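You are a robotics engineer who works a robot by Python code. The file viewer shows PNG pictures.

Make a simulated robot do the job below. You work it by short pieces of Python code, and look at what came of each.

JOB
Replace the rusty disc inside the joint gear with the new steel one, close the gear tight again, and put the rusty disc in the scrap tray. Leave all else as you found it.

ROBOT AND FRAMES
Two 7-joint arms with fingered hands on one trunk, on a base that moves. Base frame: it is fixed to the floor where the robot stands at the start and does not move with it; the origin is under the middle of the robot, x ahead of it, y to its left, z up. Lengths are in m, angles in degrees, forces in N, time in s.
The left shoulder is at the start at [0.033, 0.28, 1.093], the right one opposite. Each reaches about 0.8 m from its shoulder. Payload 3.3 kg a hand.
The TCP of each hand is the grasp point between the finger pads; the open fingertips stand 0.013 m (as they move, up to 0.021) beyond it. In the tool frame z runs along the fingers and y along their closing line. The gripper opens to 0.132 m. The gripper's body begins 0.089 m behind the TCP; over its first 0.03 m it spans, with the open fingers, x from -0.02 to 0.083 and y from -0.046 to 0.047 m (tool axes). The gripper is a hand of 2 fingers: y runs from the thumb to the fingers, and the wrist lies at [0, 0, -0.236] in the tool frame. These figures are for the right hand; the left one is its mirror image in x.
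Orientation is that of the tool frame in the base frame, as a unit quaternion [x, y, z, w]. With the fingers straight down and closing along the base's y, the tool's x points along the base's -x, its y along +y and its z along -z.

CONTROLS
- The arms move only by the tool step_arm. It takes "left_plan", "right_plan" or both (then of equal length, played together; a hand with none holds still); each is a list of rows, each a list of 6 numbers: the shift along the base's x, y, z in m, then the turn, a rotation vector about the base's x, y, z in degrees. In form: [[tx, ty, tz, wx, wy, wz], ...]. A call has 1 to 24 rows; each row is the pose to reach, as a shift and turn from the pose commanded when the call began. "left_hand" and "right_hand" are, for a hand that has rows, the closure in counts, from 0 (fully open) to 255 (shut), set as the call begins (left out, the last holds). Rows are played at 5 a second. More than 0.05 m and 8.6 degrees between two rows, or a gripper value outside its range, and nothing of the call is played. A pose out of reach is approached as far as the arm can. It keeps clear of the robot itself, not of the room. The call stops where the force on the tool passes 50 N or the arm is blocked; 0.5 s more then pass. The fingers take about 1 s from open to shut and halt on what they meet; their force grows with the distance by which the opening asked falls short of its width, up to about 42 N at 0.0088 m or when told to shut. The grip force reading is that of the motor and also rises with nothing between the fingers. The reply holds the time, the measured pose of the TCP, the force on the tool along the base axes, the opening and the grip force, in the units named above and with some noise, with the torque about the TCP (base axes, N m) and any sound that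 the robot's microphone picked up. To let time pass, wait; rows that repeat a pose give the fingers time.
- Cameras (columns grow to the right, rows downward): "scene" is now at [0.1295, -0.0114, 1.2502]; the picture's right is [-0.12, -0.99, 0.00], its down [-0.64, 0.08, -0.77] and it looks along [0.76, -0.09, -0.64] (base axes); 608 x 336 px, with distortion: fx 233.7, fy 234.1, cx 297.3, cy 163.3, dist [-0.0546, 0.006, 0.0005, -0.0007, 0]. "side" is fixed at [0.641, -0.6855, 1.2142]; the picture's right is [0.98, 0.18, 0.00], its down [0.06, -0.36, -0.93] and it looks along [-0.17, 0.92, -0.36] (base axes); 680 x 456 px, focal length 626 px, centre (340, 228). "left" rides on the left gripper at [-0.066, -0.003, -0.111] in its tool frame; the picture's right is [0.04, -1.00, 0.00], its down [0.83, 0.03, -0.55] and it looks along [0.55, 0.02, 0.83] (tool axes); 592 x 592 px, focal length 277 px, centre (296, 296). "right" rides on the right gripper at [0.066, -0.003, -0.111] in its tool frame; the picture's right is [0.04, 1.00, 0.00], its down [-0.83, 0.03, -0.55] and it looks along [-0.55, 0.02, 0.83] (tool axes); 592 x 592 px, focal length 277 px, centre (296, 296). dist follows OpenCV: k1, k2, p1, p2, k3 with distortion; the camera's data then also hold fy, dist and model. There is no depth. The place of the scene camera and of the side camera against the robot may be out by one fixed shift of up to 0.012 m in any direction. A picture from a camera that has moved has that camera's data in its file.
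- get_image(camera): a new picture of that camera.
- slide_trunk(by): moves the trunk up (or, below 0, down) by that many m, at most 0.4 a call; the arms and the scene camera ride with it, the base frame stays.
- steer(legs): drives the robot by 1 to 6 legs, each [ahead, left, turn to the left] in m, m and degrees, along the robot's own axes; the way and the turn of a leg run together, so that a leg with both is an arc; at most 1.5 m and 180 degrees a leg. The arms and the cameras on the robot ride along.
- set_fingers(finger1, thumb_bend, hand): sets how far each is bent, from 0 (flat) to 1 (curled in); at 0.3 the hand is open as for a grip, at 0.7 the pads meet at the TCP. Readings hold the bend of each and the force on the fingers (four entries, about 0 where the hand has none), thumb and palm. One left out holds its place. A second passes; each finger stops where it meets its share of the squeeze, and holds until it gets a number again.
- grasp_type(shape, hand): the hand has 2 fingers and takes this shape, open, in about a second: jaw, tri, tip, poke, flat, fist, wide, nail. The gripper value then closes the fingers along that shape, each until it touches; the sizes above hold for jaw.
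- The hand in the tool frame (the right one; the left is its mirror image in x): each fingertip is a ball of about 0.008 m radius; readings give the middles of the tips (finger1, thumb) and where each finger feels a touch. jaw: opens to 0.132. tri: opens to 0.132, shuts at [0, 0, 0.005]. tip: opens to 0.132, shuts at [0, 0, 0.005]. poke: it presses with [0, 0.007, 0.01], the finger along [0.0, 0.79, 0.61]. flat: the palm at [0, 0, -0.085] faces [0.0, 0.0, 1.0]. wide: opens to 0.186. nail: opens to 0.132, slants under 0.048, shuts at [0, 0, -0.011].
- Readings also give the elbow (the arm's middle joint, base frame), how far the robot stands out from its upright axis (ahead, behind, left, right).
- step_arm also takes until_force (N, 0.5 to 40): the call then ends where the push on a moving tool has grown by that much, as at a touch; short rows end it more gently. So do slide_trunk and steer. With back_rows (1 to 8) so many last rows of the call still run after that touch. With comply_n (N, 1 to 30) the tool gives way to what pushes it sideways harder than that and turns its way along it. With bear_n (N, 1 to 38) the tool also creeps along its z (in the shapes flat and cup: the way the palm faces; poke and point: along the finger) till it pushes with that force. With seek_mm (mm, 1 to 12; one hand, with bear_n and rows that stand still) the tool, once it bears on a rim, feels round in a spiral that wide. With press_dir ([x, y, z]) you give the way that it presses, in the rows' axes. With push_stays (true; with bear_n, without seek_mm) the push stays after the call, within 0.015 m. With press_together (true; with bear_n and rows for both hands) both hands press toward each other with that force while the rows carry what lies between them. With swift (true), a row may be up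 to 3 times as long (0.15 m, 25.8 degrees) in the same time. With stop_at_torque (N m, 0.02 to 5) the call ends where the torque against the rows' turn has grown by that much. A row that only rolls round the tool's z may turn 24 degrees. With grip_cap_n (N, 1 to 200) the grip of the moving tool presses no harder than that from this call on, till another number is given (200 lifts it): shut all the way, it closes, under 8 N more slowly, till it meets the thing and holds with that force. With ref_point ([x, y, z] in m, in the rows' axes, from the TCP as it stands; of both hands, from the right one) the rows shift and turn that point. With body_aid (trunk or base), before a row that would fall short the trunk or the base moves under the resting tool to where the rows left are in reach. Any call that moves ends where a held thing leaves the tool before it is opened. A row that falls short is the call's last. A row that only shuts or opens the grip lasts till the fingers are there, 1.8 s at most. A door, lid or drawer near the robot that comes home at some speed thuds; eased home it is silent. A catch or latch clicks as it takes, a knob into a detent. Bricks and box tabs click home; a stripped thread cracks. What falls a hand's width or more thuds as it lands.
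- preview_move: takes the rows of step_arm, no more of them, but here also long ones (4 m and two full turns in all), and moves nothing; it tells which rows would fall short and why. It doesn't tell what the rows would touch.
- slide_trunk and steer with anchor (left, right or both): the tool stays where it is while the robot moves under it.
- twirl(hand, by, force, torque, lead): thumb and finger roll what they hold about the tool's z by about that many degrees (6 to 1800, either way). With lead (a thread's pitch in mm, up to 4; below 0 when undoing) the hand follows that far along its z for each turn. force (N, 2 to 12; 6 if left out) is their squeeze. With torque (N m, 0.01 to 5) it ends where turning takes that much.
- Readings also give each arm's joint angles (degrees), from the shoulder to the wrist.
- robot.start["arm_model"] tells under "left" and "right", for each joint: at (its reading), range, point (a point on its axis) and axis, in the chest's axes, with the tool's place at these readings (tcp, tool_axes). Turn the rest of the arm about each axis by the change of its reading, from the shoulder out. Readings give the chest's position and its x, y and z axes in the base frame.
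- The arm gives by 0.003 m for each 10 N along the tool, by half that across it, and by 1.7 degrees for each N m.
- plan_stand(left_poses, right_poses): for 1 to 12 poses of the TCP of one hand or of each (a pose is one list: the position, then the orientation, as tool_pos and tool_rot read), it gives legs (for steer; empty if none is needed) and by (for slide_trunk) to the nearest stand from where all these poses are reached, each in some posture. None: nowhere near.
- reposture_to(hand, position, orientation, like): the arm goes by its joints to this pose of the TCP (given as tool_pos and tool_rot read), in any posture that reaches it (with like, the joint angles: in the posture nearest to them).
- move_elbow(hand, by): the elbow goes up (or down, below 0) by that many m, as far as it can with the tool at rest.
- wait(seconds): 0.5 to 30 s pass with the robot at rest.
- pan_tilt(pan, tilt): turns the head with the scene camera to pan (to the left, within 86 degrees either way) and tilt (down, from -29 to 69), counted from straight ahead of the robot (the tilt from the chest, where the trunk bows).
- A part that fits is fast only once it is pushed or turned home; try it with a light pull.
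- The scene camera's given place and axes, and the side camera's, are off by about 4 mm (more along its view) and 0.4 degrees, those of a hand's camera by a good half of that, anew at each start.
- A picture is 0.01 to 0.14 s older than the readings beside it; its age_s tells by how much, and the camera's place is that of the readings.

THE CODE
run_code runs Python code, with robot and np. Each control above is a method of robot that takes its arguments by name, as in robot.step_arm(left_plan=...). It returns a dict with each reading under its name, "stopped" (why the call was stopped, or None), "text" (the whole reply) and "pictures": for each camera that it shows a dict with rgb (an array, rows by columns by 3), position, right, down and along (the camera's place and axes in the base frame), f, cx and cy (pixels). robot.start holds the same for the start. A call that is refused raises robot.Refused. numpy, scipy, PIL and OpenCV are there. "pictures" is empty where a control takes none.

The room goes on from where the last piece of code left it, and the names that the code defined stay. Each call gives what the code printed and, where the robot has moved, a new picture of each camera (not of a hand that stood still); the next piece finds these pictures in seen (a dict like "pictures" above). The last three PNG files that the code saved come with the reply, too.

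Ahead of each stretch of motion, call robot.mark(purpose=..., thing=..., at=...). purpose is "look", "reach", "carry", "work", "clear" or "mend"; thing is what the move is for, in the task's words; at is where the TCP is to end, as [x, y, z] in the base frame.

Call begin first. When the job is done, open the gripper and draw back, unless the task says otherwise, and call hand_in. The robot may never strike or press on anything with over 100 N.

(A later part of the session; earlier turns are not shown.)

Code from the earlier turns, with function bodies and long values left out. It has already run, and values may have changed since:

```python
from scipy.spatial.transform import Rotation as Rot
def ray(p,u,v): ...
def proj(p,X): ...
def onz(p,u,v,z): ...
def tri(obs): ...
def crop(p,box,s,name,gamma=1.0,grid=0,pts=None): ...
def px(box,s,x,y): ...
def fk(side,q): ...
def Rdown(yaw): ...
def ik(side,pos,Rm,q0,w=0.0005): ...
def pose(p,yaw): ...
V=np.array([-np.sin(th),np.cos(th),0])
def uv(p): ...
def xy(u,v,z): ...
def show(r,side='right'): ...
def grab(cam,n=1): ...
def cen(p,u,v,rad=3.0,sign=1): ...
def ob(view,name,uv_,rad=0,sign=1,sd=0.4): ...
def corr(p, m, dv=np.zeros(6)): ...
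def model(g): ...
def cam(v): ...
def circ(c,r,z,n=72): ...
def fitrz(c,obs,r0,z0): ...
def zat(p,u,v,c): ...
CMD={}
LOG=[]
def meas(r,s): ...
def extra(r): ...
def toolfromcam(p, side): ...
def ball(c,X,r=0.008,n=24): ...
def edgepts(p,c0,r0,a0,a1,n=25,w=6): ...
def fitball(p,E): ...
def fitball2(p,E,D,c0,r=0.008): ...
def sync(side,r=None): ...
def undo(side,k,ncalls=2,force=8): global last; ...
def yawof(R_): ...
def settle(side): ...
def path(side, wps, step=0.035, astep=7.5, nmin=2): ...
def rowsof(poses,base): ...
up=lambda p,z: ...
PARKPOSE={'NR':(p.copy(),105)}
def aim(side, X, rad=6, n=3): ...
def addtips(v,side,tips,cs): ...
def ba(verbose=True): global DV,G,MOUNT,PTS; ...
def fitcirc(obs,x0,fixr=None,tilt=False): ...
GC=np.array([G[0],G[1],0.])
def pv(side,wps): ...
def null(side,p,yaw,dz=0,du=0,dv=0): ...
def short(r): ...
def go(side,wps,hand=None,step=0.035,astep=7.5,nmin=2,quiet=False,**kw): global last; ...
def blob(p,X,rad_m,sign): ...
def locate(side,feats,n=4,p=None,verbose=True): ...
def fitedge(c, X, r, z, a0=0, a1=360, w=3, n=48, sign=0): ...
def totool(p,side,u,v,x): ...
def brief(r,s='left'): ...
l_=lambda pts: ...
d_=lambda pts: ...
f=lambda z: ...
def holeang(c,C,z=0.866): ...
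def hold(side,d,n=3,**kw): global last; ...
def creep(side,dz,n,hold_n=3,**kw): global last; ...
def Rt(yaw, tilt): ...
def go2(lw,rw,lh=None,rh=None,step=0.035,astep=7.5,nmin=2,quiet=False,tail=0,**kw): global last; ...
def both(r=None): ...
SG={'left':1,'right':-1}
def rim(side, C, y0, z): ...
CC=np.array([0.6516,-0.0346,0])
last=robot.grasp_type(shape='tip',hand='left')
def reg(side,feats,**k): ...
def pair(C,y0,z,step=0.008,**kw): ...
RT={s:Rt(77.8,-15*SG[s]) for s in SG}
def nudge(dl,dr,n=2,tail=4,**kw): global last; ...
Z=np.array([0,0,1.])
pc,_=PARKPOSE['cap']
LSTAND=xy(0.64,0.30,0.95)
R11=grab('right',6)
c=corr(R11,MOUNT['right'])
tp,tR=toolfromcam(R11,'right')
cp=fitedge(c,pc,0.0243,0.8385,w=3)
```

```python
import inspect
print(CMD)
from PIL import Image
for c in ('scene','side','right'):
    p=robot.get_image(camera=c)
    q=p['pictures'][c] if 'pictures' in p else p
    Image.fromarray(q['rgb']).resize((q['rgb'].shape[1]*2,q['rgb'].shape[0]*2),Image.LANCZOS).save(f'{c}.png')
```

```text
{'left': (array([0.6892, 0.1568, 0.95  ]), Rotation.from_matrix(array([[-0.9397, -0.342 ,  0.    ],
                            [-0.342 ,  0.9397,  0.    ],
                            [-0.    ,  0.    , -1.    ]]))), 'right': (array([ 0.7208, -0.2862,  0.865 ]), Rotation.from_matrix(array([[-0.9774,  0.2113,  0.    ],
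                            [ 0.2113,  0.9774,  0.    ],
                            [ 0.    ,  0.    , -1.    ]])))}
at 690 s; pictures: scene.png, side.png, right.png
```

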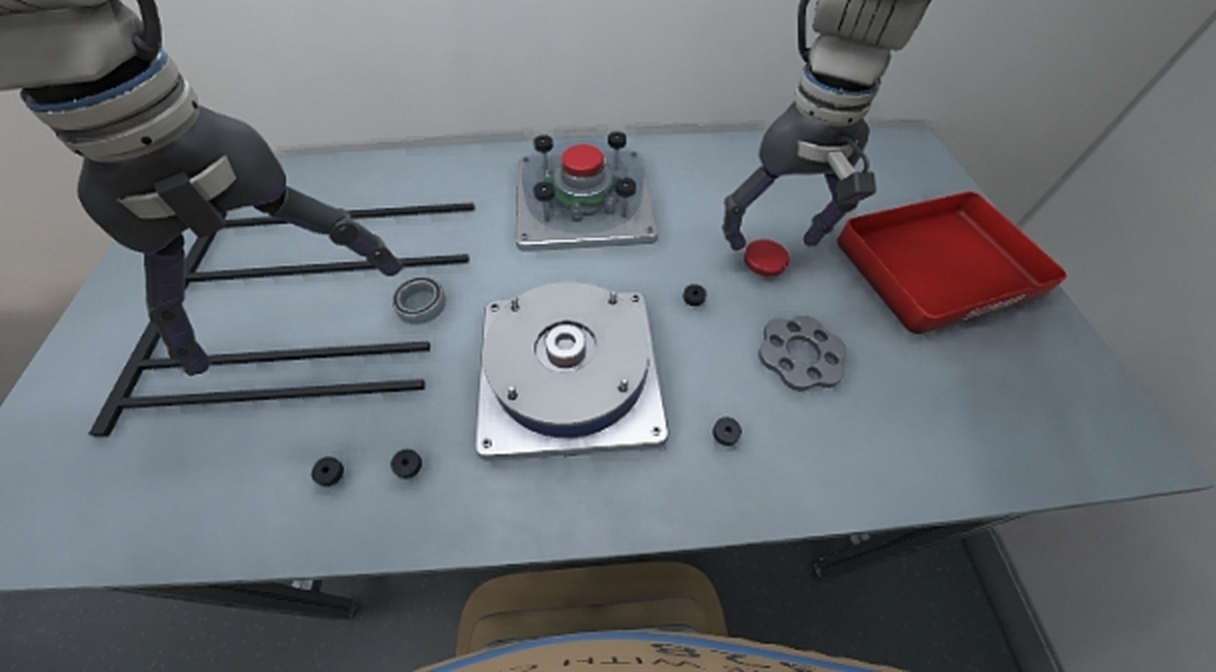

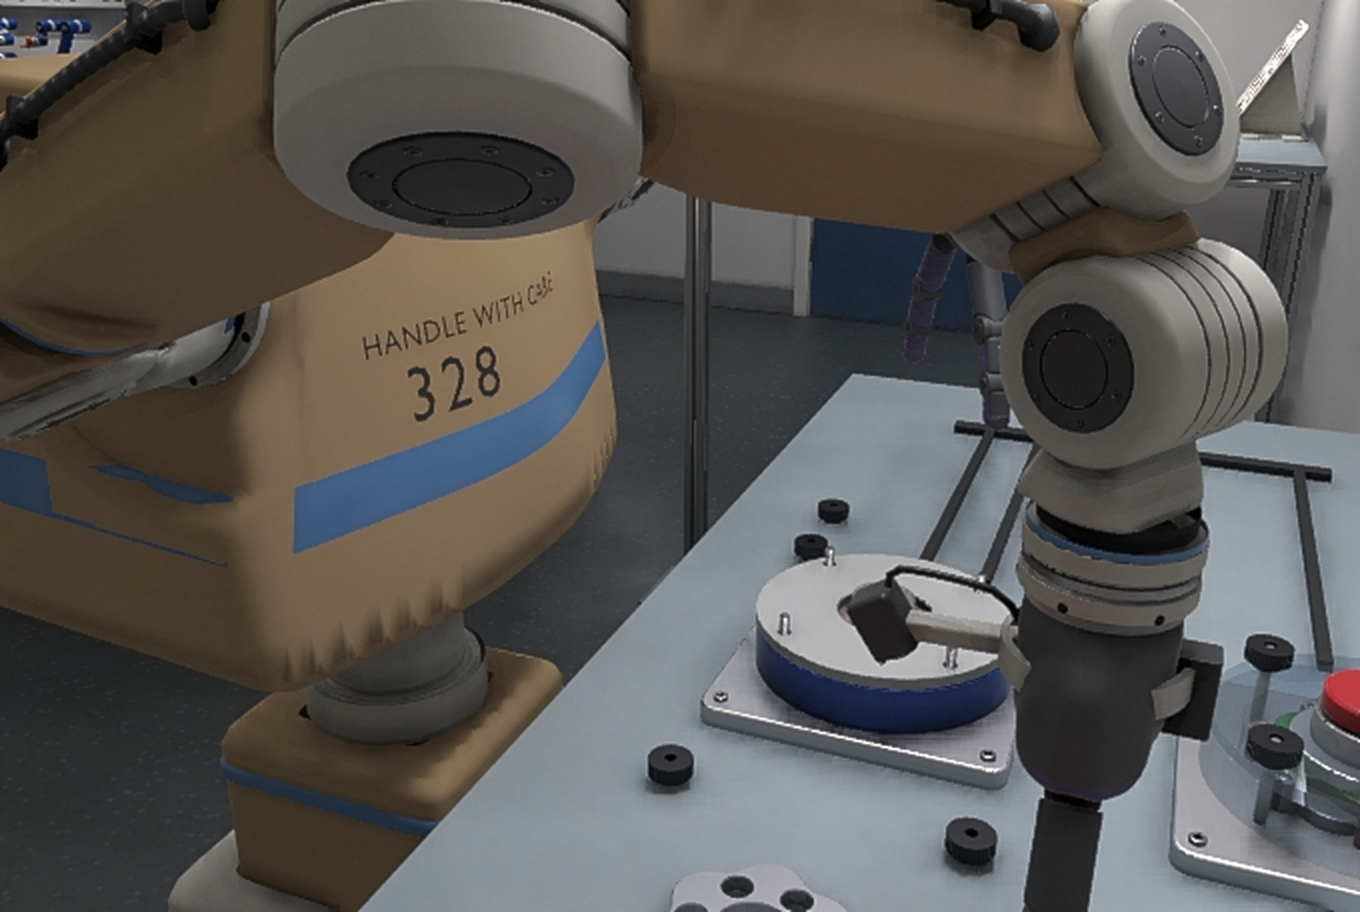

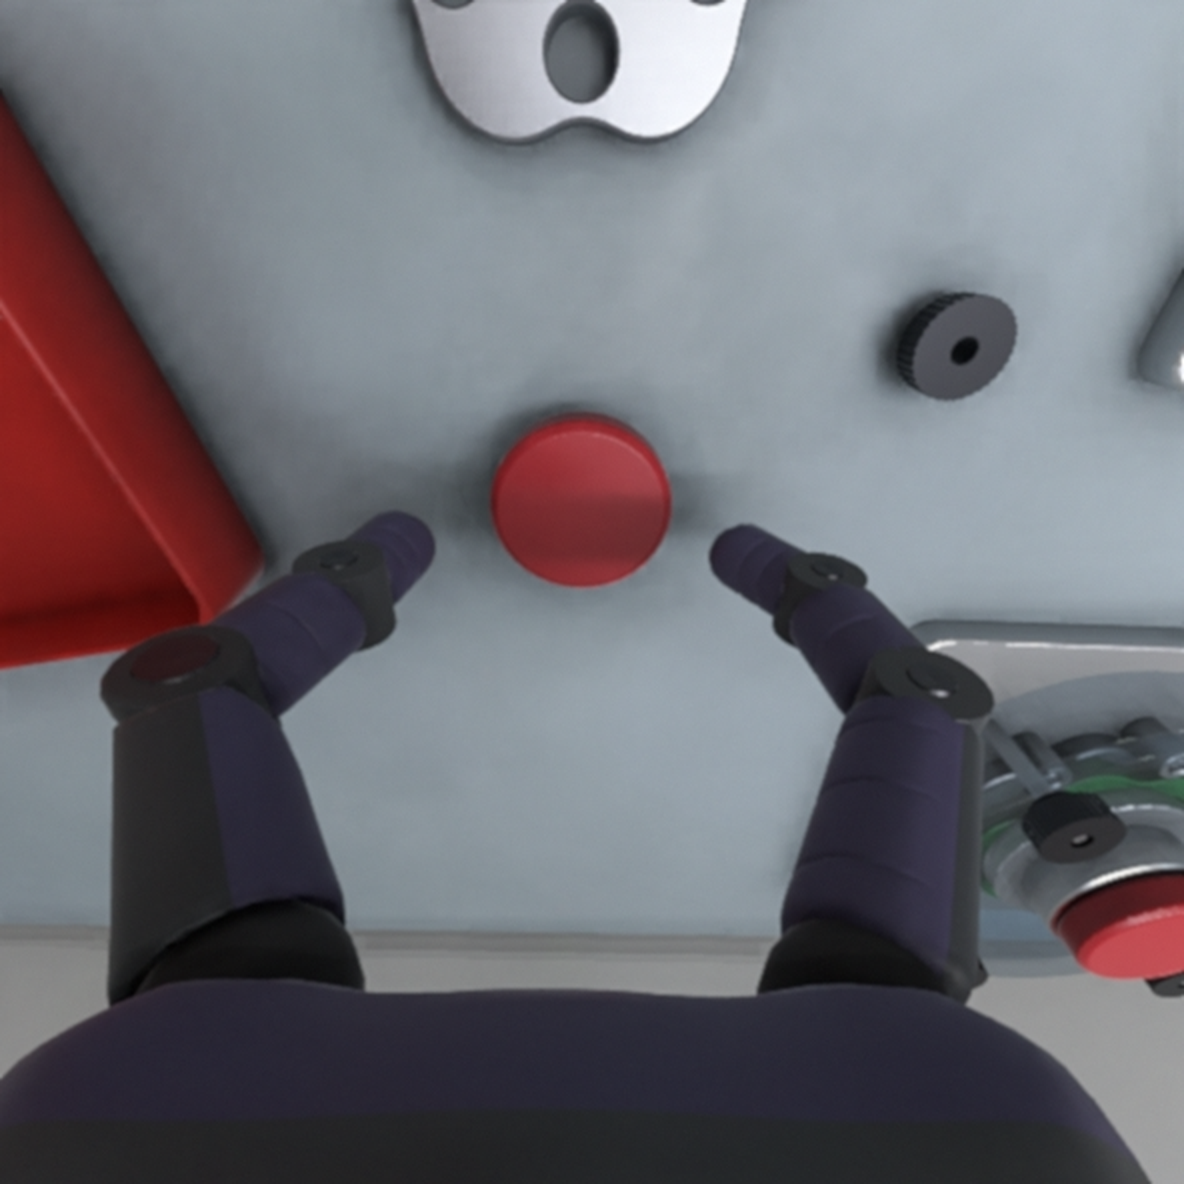

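```python
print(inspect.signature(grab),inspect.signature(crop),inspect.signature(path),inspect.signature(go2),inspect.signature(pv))
p=grab('right',4); c=corr(p,MOUNT['right'])
tp,tR=toolfromcam(p,'right'); print('tool',tp,(tR*Rot.from_quat([0,1,0,0]).inv()).as_euler('xyz',degrees=True))
for z in (0.836,0.8385):
    print(z,fitedge(c,np.array([0.7214,-0.2853]),0.0244,z,a0=-12-110,a1=-12+110,w=3))
r=robot.wait(seconds=0.5) if False else None
print(last['right_tool_pos'],last['left_tool_pos'])
ps=grab('scene',6); cs=corr(ps,MOUNT['scene']) if 'scene' in MOUNT else ps
print(MOUNT.keys())
crop(ps,(230,130,340,240),8,'a.png')
pl=grab('left',4)
Image.fromarray(pl['rgb'].astype(np.uint8)).resize((1184,1184),Image.LANCZOS).save('l.png')
```

```text
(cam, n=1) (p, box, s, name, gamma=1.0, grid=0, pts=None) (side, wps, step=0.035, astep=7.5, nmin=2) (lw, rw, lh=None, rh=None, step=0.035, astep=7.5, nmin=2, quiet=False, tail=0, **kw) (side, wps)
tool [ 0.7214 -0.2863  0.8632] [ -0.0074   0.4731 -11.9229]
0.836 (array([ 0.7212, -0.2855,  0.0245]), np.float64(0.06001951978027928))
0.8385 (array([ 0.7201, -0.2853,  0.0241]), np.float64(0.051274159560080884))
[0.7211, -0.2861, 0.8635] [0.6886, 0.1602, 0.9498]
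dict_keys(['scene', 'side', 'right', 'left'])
at 690 s; pictures: a.png, l.png
```

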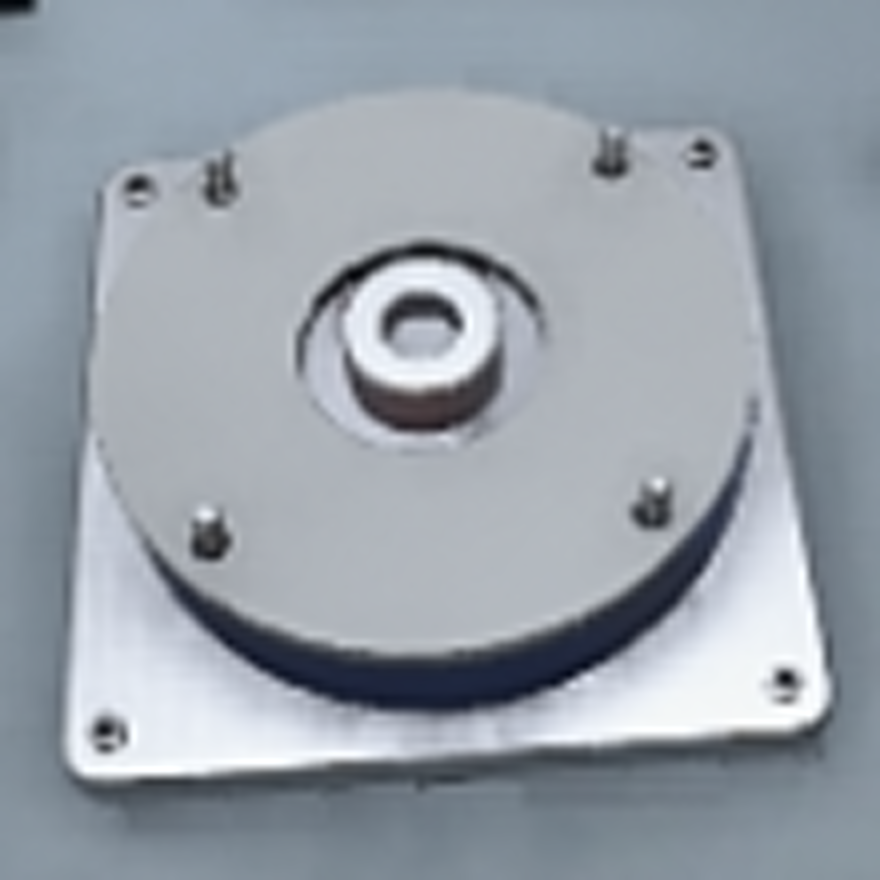

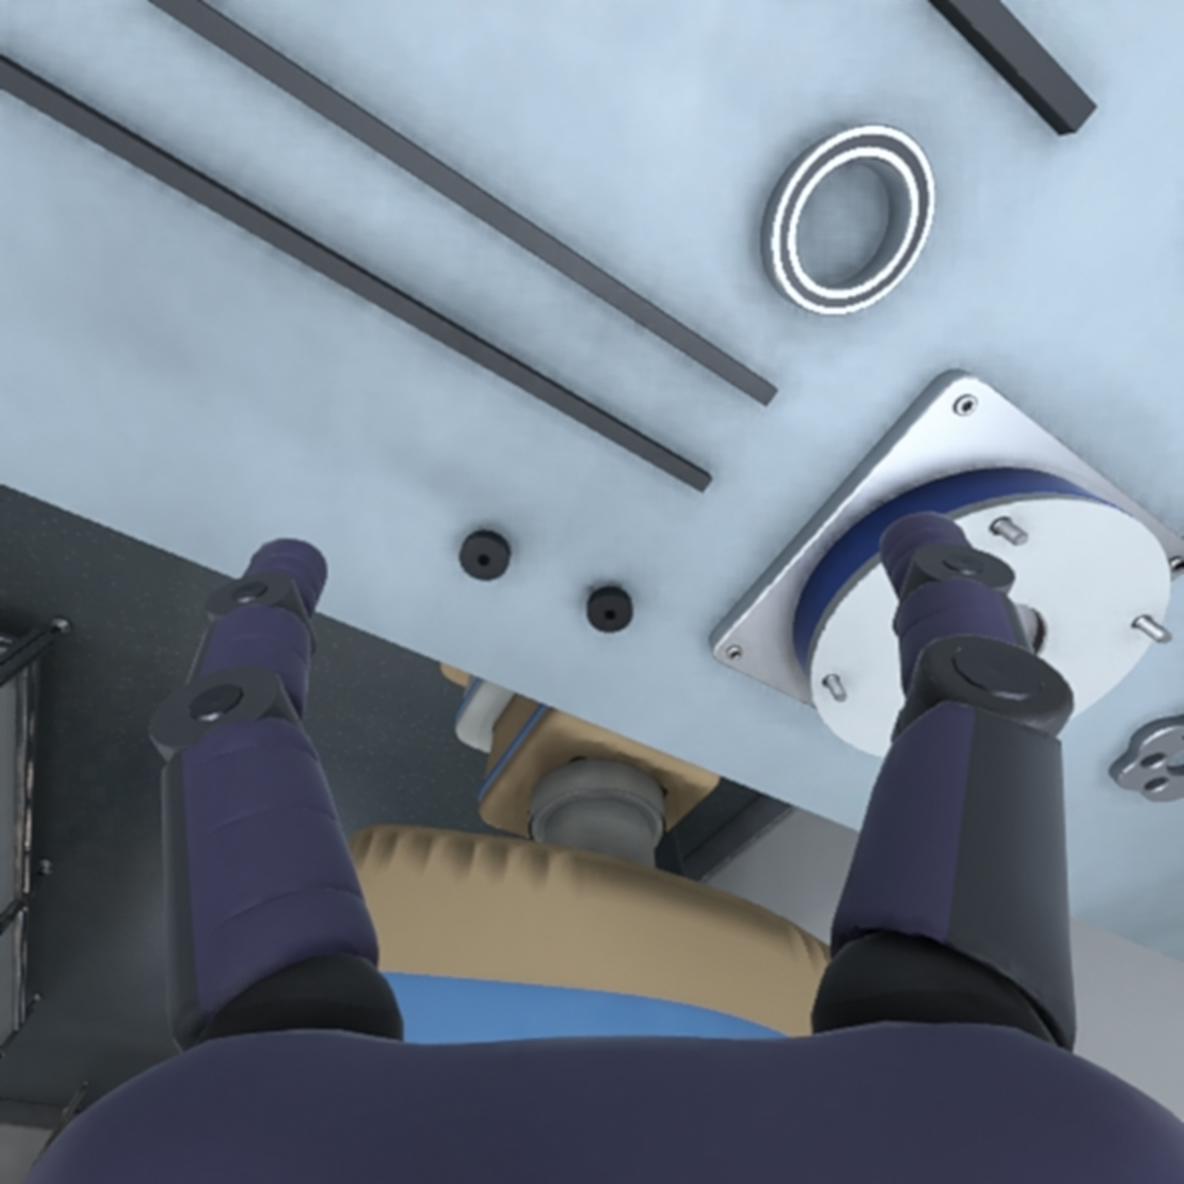

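```python
CMD['right']=(np.array([0.7212,-0.2862,0.8634]),CMD['right'][1])
T=np.array([0.7207,-0.2854,0.8375])
robot.mark(purpose='reach',thing='red cap of the gear',at=T.tolist())
go('right',[(T,-12.2)],step=0.013)
hold('right',[0,0,0],3,right_hand=255,grip_cap_n=20)
print(extra(last))
```

```text
t 691.0 stopped None
right pos [ 0.7214 -0.2859  0.8383] rpy [ -0.    0.5 -12.2] F [0.8, -0.5, 0.3] T [-0.02, 0.03, -0.03] gap 0.0655 grip 0.0
   q [117.5, 18.4, -120.7, 80.2, -71.4, 26.1, 59.8] tips [[-0.0007, 0.0409, 0.006], [-0.0003, -0.0409, 0.0053]] ff [0.1, 0.0, 0.1, 0.0, 0.0, 0.0]
   err mm [ 0.7 -0.5  0.8] ['stops so far: 6, the hardest at 70 N']
692.5 pos [0.7214, -0.286, 0.8383] rpy [ -0.    0.5 -12.2] mF [0.14, 0.03, -0.15] T [0.0, 0.0, -0.05] gap 0.0449 grip 20.0 ff 17.7 17.8
     tips [[0.9, 30.0, 4.8], [0.1, -28.7, 3.2]] touch [[0.5, 25.3, 5.2], [-0.3, -23.9, 3.5]] None
["right joints allow a turn about the tool's z of: [110.0, -240.0]", 'stops so far: 6, the hardest at 70 N']
at 693 s; pictures: scene, right, side
```

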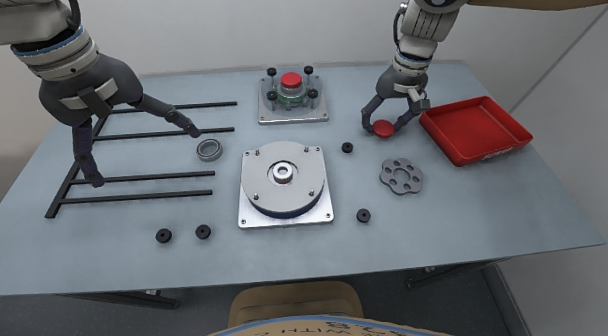

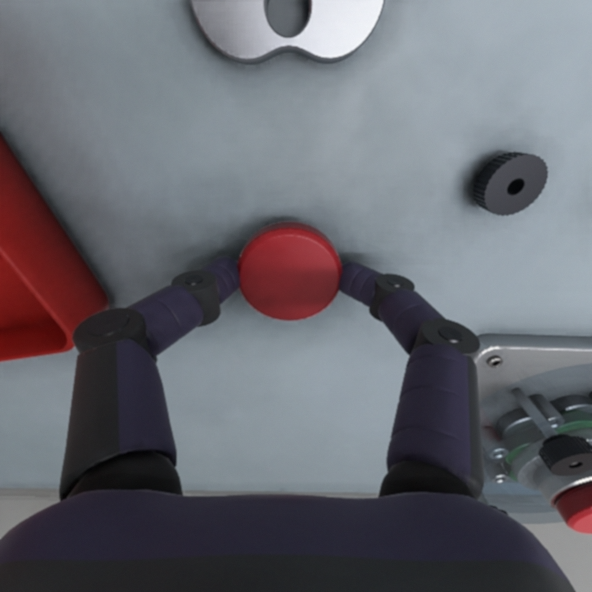

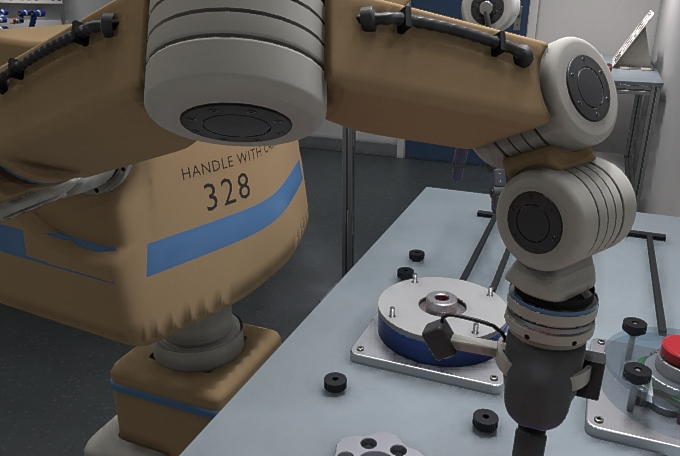

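```python
ps=grab('scene',8); cs=corr(ps,MOUNT['scene'])
pd_=grab('side',8); cd=corr(pd_,MOUNT['side'],DV['D0'])
for nm,c in (('scene',cs),('side',cd)):
    print(nm,'hub',fitedge(c,GC,0.0177,0.8765,w=4), 'bore',fitedge(c,GC,0.0083,0.8765,w=4))
    print('  cover',fitedge(c,GC,0.0746,0.866,w=4))
    for k in ('bNL','bNR','bFL','bFR'): print('   ',k,np.round(proj(c,PTS[k])[0],1))
a=np.radians(np.arange(0,360,15))
ring=lambda c0,r,z:np.c_[c0[0]+r*np.cos(a),c0[1]+r*np.sin(a),np.full(len(a),z)]
crop(pd_,(340,260,520,400),6,'a.png',pts=np.r_[proj(cd,ring(GC,.0177,.8765)),proj(cd,ring(GC,.0746,.866)),proj(cd,np.array([PTS[k] for k in ('bNL','bNR','bFL','bFR')]))])
crop(ps,(230,130,340,240),8,'b.png',pts=np.r_[proj(cs,ring(GC,.0177,.8765)),proj(cs,ring(GC,.0746,.866)),proj(cs,np.array([PTS[k] for k in ('bNL','bNR','bFL','bFR')]))])
```

```text
scene hub (array([ 0.6502, -0.0337,  0.0172]), np.float64(0.2677623275976655)) bore (array([ 0.6493, -0.0336,  0.0091]), np.float64(0.151228887424199))
  cover (array([ 0.6514, -0.0338,  0.0749]), np.float64(0.3981125153165177))
    bNL [242.7 220.8]
    bNR [327.7 214.8]
    bFL [246.7 152.7]
    bFR [317.3 148.4]
side hub (array([ 0.65  , -0.0353,  0.0181]), np.float64(0.23692877959570133)) bore (array([ 0.6506, -0.0346,  0.0075]), np.float64(0.4291545014650545))
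  cover (array([ 0.6515, -0.0328,  0.0749]), np.float64(0.3876332760152021))
    bNL [398.9 291.4]
    bNR [359.8 347.4]
    bFL [513.4 312.3]
    bFR [493.6 377. ]
at 693 s; pictures: a.png, b.png
```

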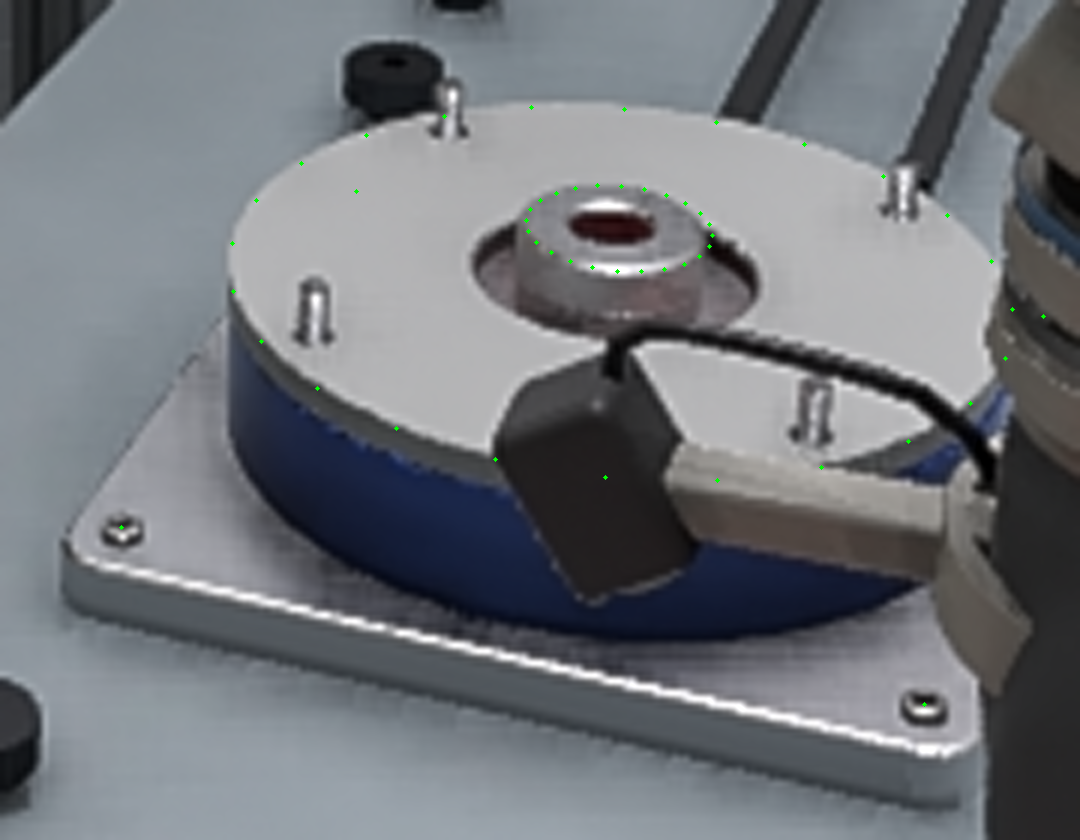

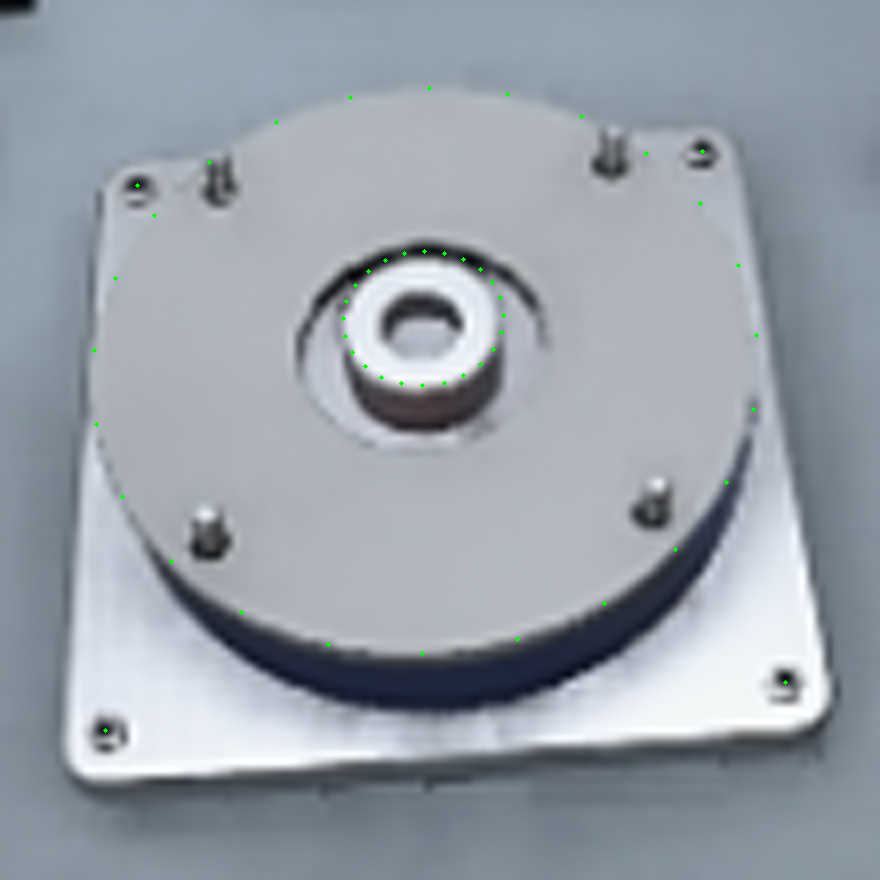

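```python
HB=np.array([0.650,-0.0343])
robot.mark(purpose='carry',thing='red cap, onto the hub as a handle',at=[HB[0],HB[1],0.886])
go('right',[(np.array([0.7195,-0.281,0.865]),-12.2,0.02),(np.array([0.70,-0.21,0.915]),-12.2),(np.array([0.662,-0.08,0.925]),-12.2),(np.r_[HB,0.912],-12.2,0.02)])
c,tp,tR=locate('right',['bNL','bNR','bFL','bFR'])
crop(c,(120,60,470,410),3,'a.png')
```

```text
t 696.2 stopped None
right pos [ 0.6512 -0.0333  0.9149] rpy [ -0.    0.5 -12.2] F [-0.5, 0.5, -0.4] T [0.0, -0.01, -0.02] gap 0.0448 grip 19.8
   q [130.7, -11.0, -106.1, 85.6, -68.7, 37.9, 98.5] tips [[0.0009, 0.03, 0.0048], [0.0001, -0.0287, 0.0032]] ff [18.2, 0.0, 0.1, 0.0, 18.1, 0.1]
   err mm [1.2 1.  2.9] ['stops so far: 6, the hardest at 70 N']
loc dv [ 0.8  0.   0.3 -0.1 -0.4 -0.6] res [ 0.1 -0.1  1.3 -0.2 -1.4  0.2 -0.5  1. ] tool [ 0.6508 -0.034   0.9145]
at 696 s; pictures: scene, right, side, a.png
```

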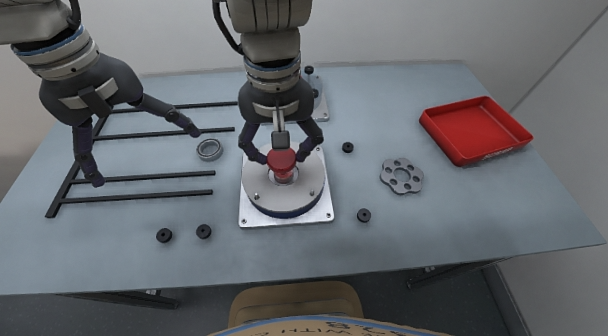

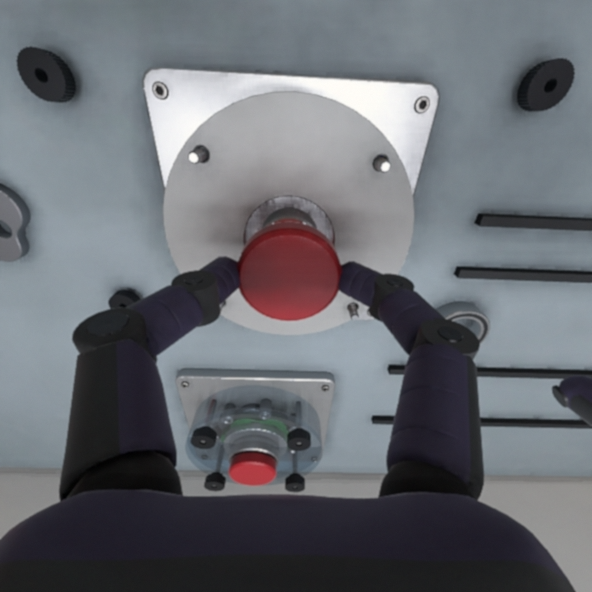

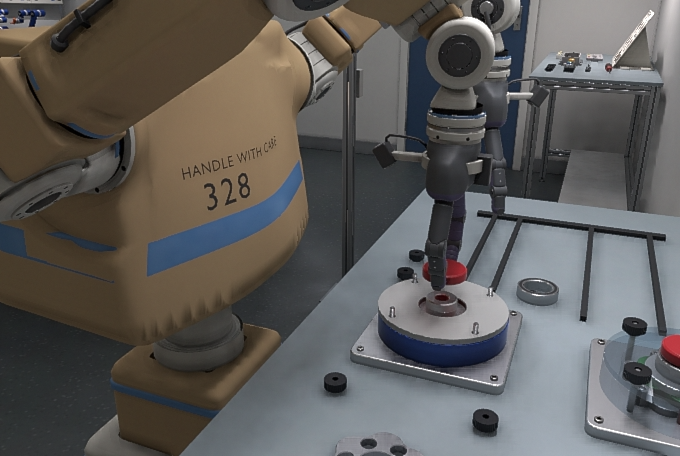

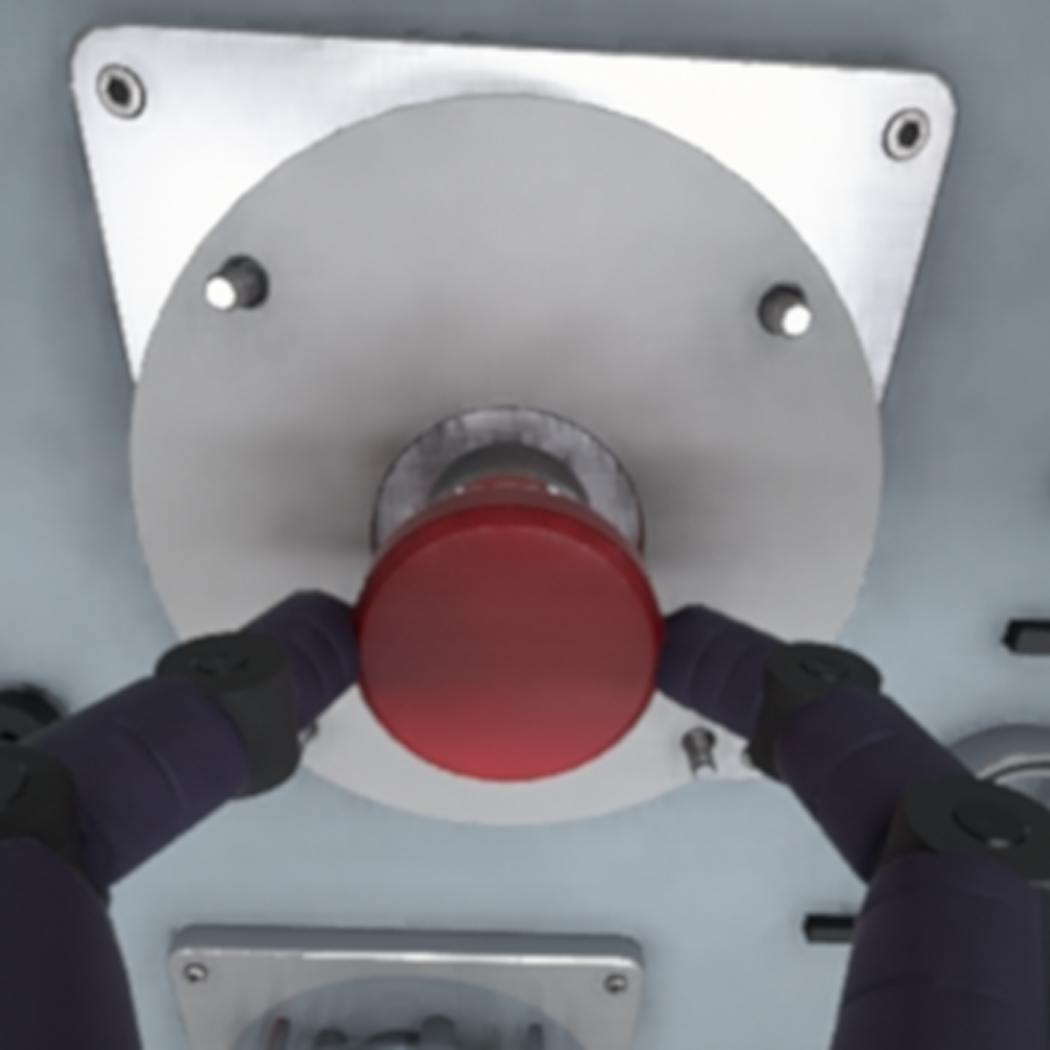

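```python
c,tp,tR=locate('right',['bNL','bNR','nNL','nNR'])
capz=tp[2]-0.0023
e,_=fitedge(c,tp,0.0245,capz,a0=-12-70,a1=-12+70,w=3); print('cap far edge',e,_)
print('hub base edge',fitedge(c,HB,0.0177,0.8606,a0=168-50,a1=168+50,w=2.5))
print('cover hole',fitedge(c,GC,0.0276,0.866,a0=168-80,a1=168+80,w=2.5))
print('cover',fitedge(c,GC,0.0746,0.866,a0=168-100,a1=168+100,w=2.5))
pd_=grab('side',8); cd=corr(pd_,MOUNT['side'],DV['D0'])
crop(pd_,(400,245,490,325),12,'a.png',gamma=0.7)
ps=grab('scene',8)
crop(ps,(250,135,315,195),14,'b.png',gamma=0.7)
crop(c,(220,180,360,330),7,'c.png',pts=np.r_[proj(c,ring(tp,.0245,capz)),proj(c,ring(HB,.0177,.8606)),proj(c,ring(HB,.0177,.8765))])
```

```text
loc dv [ 0.9  0.4 -0.2  0.1 -0.1 -0.2] res [-0.3  0.   0.2 -0.2  0.1  0.2 -0.  -0.1] tool [ 0.6508 -0.0336  0.9139]
cap far edge [ 0.6514 -0.0334  0.0248] 0.041546561444307656
hub base edge (array([ 0.649 , -0.0335,  0.0174]), np.float64(0.0730244220686592))
cover hole (array([ 0.6509, -0.034 ,  0.0269]), np.float64(0.14019851913660286))
cover (array([ 0.6512, -0.0339,  0.0746]), np.float64(0.0871573626109734))
at 696 s; pictures: a.png, b.png, c.png
```

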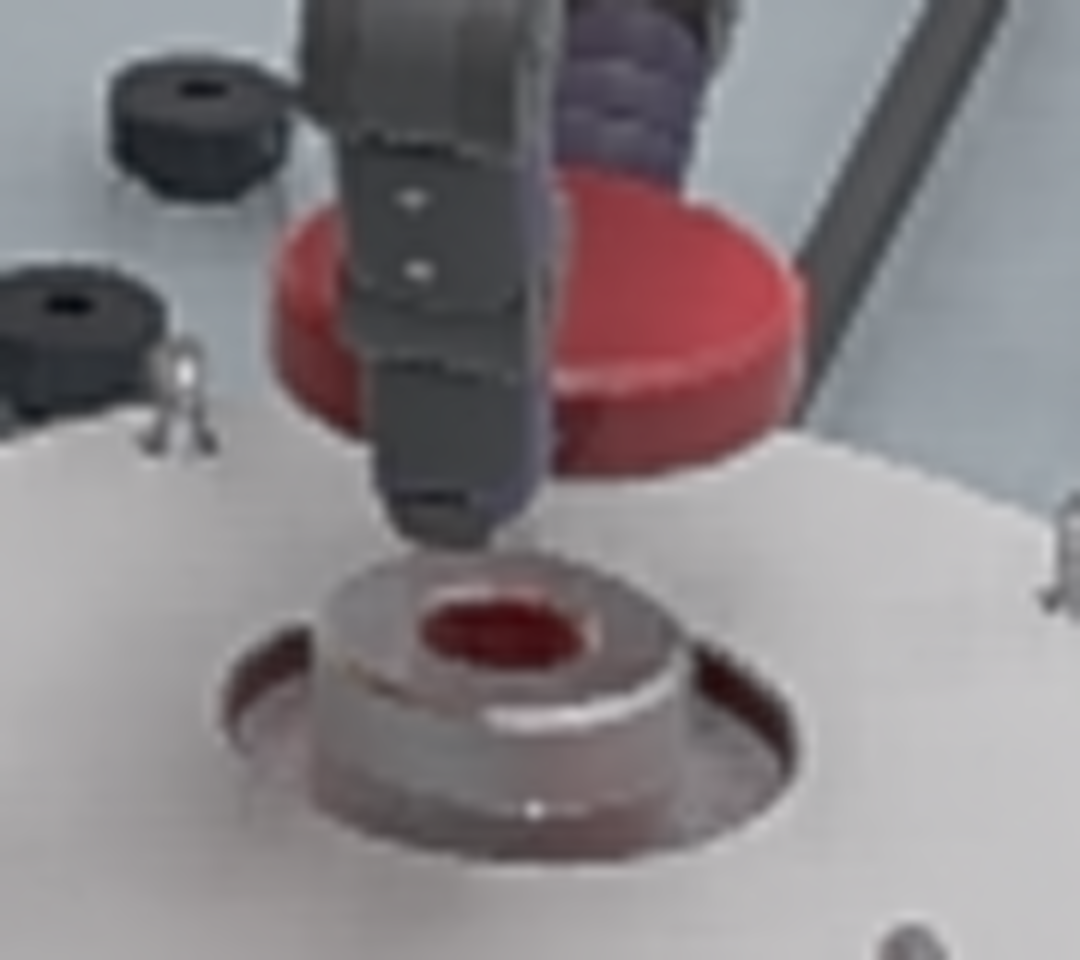

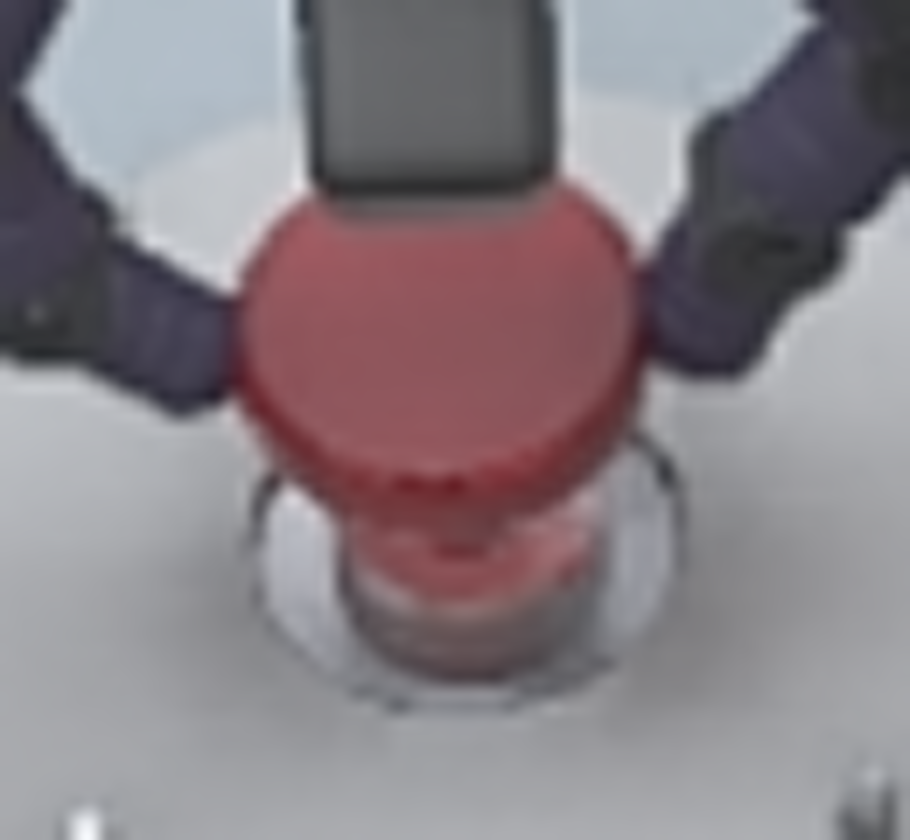

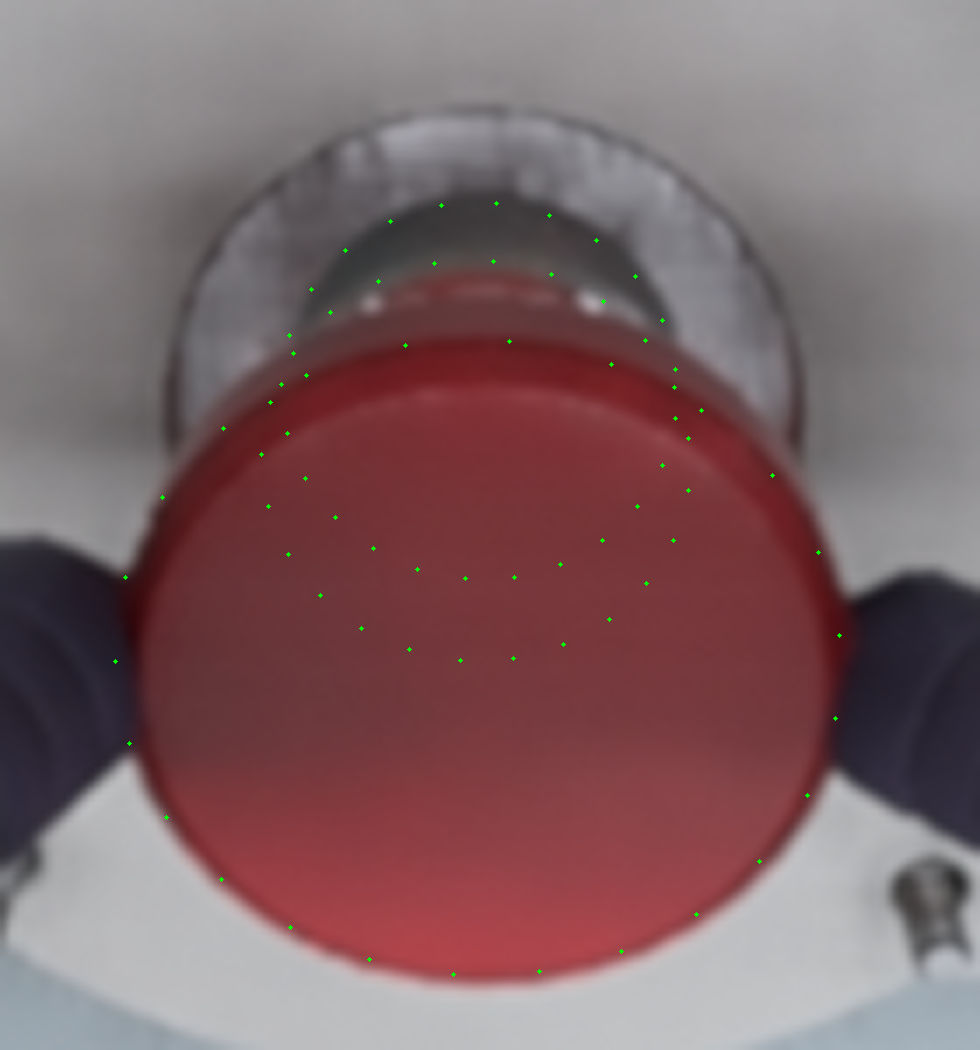

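```python
CMD['right']=(tp.copy(),CMD['right'][1])
X=tp[:2]+np.array([-0.0018,-0.0002])
go('right',[(np.r_[X,0.900],-12.2)],step=0.008)
go('right',[(np.r_[X,0.884],-12.2)],step=0.002,until_force=5)
print(extra(last))
c,tp2,tR=locate('right',['bNL','bNR','nNL','nNR'])
pd_=grab('side',8)
crop(pd_,(400,245,490,325),12,'a.png',gamma=0.7)
```

```text
t 697.2 stopped None
right pos [ 0.6488 -0.0346  0.8997] rpy [ -0.    0.5 -12.2] F [0.4, 0.1, -0.2] T [0.0, -0.02, 0.02] gap 0.0448 grip 20.4
   q [128.7, -10.8, -106.1, 87.3, -68.1, 35.4, 99.9] tips [[0.0009, 0.03, 0.0048], [0.0001, -0.0287, 0.0032]] ff [18.1, 0.1, 0.0, 0.0, 18.1, 0.1]
   err mm [-0.2 -0.8 -0.3] ['stops so far: 6, the hardest at 70 N']
t 699.9 stopped stopped in row 10 (right hand): the force on the tool changed by as much as was asked; the commanded pose now lies on the row's line, as far along as the tool got
right pos [ 0.6492 -0.0347  0.8876] rpy [ -0.    0.5 -12.2] F [-0.7, -0.7, 2.4] T [0.03, 0.01, -0.01] gap 0.043 grip 19.9
   q [127.0, -10.8, -106.7, 87.7, -67.6, 33.5, 100.2] tips [[-0.0003, 0.0275, 0.0041], [-0.0004, -0.0284, 0.004]] ff [18.1, 0.1, 0.0, 0.0, 18.4, 0.0]
   err mm [ 0.2 -0.9  3.6] ['stops so far: 6, the hardest at 70 N', "stopped in row 10 (right hand): the force on the tool changed by as much as was asked; the commanded pose now lies on the row's line, as far along as the tool got"]
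["right joints allow a turn about the tool's z of: [70.0, -100.0]", 'stops so far: 6, the hardest at 70 N', "stopped in row 10 (right hand): the force on the tool changed by as much as was asked; the commanded pose now lies on the row's line, as far along as the tool got"]
loc dv [ 0.5 -0.5  0.7 -0.1  0.   0.2] res [-0.3 -0.3  0.  -0.   0.4  0.2 -0.2  0.2] tool [ 0.6492 -0.0345  0.8871]
at 700 s; pictures: scene, right, side, a.png
```

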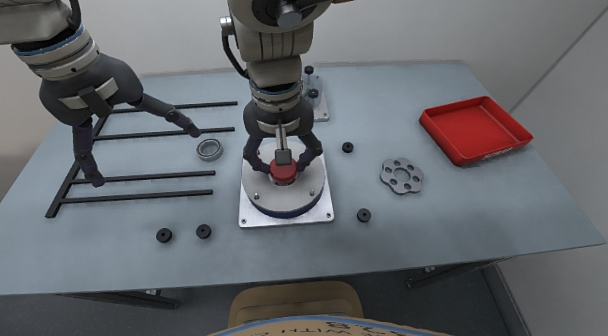

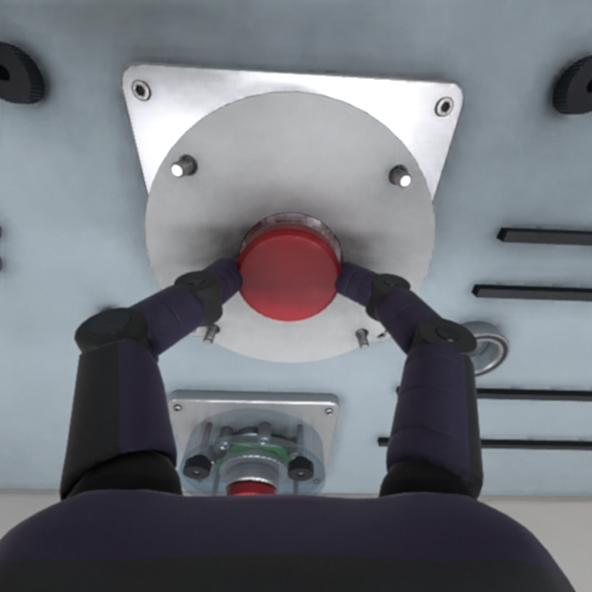

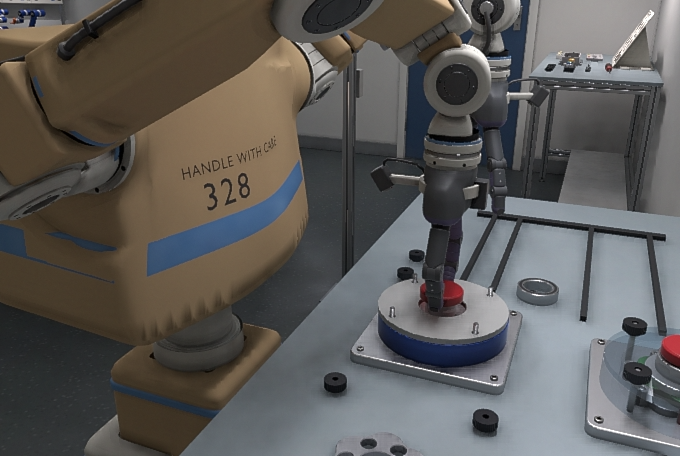

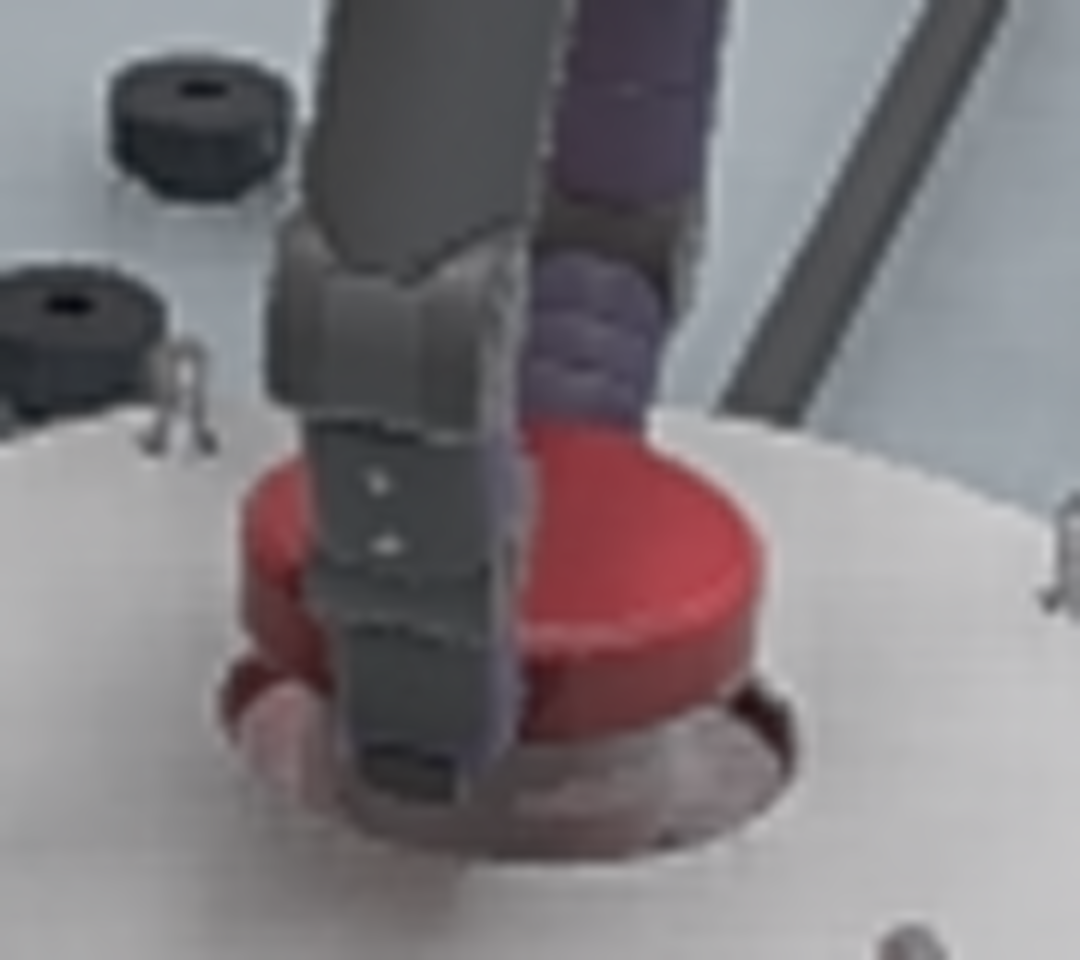

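```python
robot.mark(purpose='work',thing='red cap, pressed home in the hub',at=[0.6492,-0.0345,0.886])
hold('right',[0,0,0],8,bear_n=15)
print(extra(last))
c,tp2,tR=locate('right',['bNL','bNR','nNL','nNR'])
print(fitedge(c,tp2,0.0245,0.8848,a0=-12-70,a1=-12+70,w=3))
pd_=grab('side',8)
crop(pd_,(400,245,490,325),12,'a.png',gamma=0.7)
```

```text
701.7 pos [0.6509, -0.0355, 0.8841] rpy [  0.1   0.2 -12.2] mF [-0.28, 0.4, 11.03] T [0.01, 0.02, 0.04] gap 0.0431 grip 20.3 ff 21.0 20.2
     tips [[-0.3, 27.5, 4.1], [-0.4, -28.4, 4.0]] touch [[-0.1, 24.4, 3.7], [-0.4, -23.7, 4.0]] None
["right joints allow a turn about the tool's z of: [70.0, -70.0]", 'heard: snap', 'stops so far: 6, the hardest at 70 N']
loc dv [ 0.4  0.4  0.8  0.  -0.   0.1] res [-0.2 -0.2  0.1 -0.1  0.3  0.2 -0.2  0.2] tool [ 0.6493 -0.0344  0.8849]
(array([ 0.6497, -0.0344,  0.0246]), np.float64(0.04661012323127316))
at 702 s; pictures: scene, side, a.png
```

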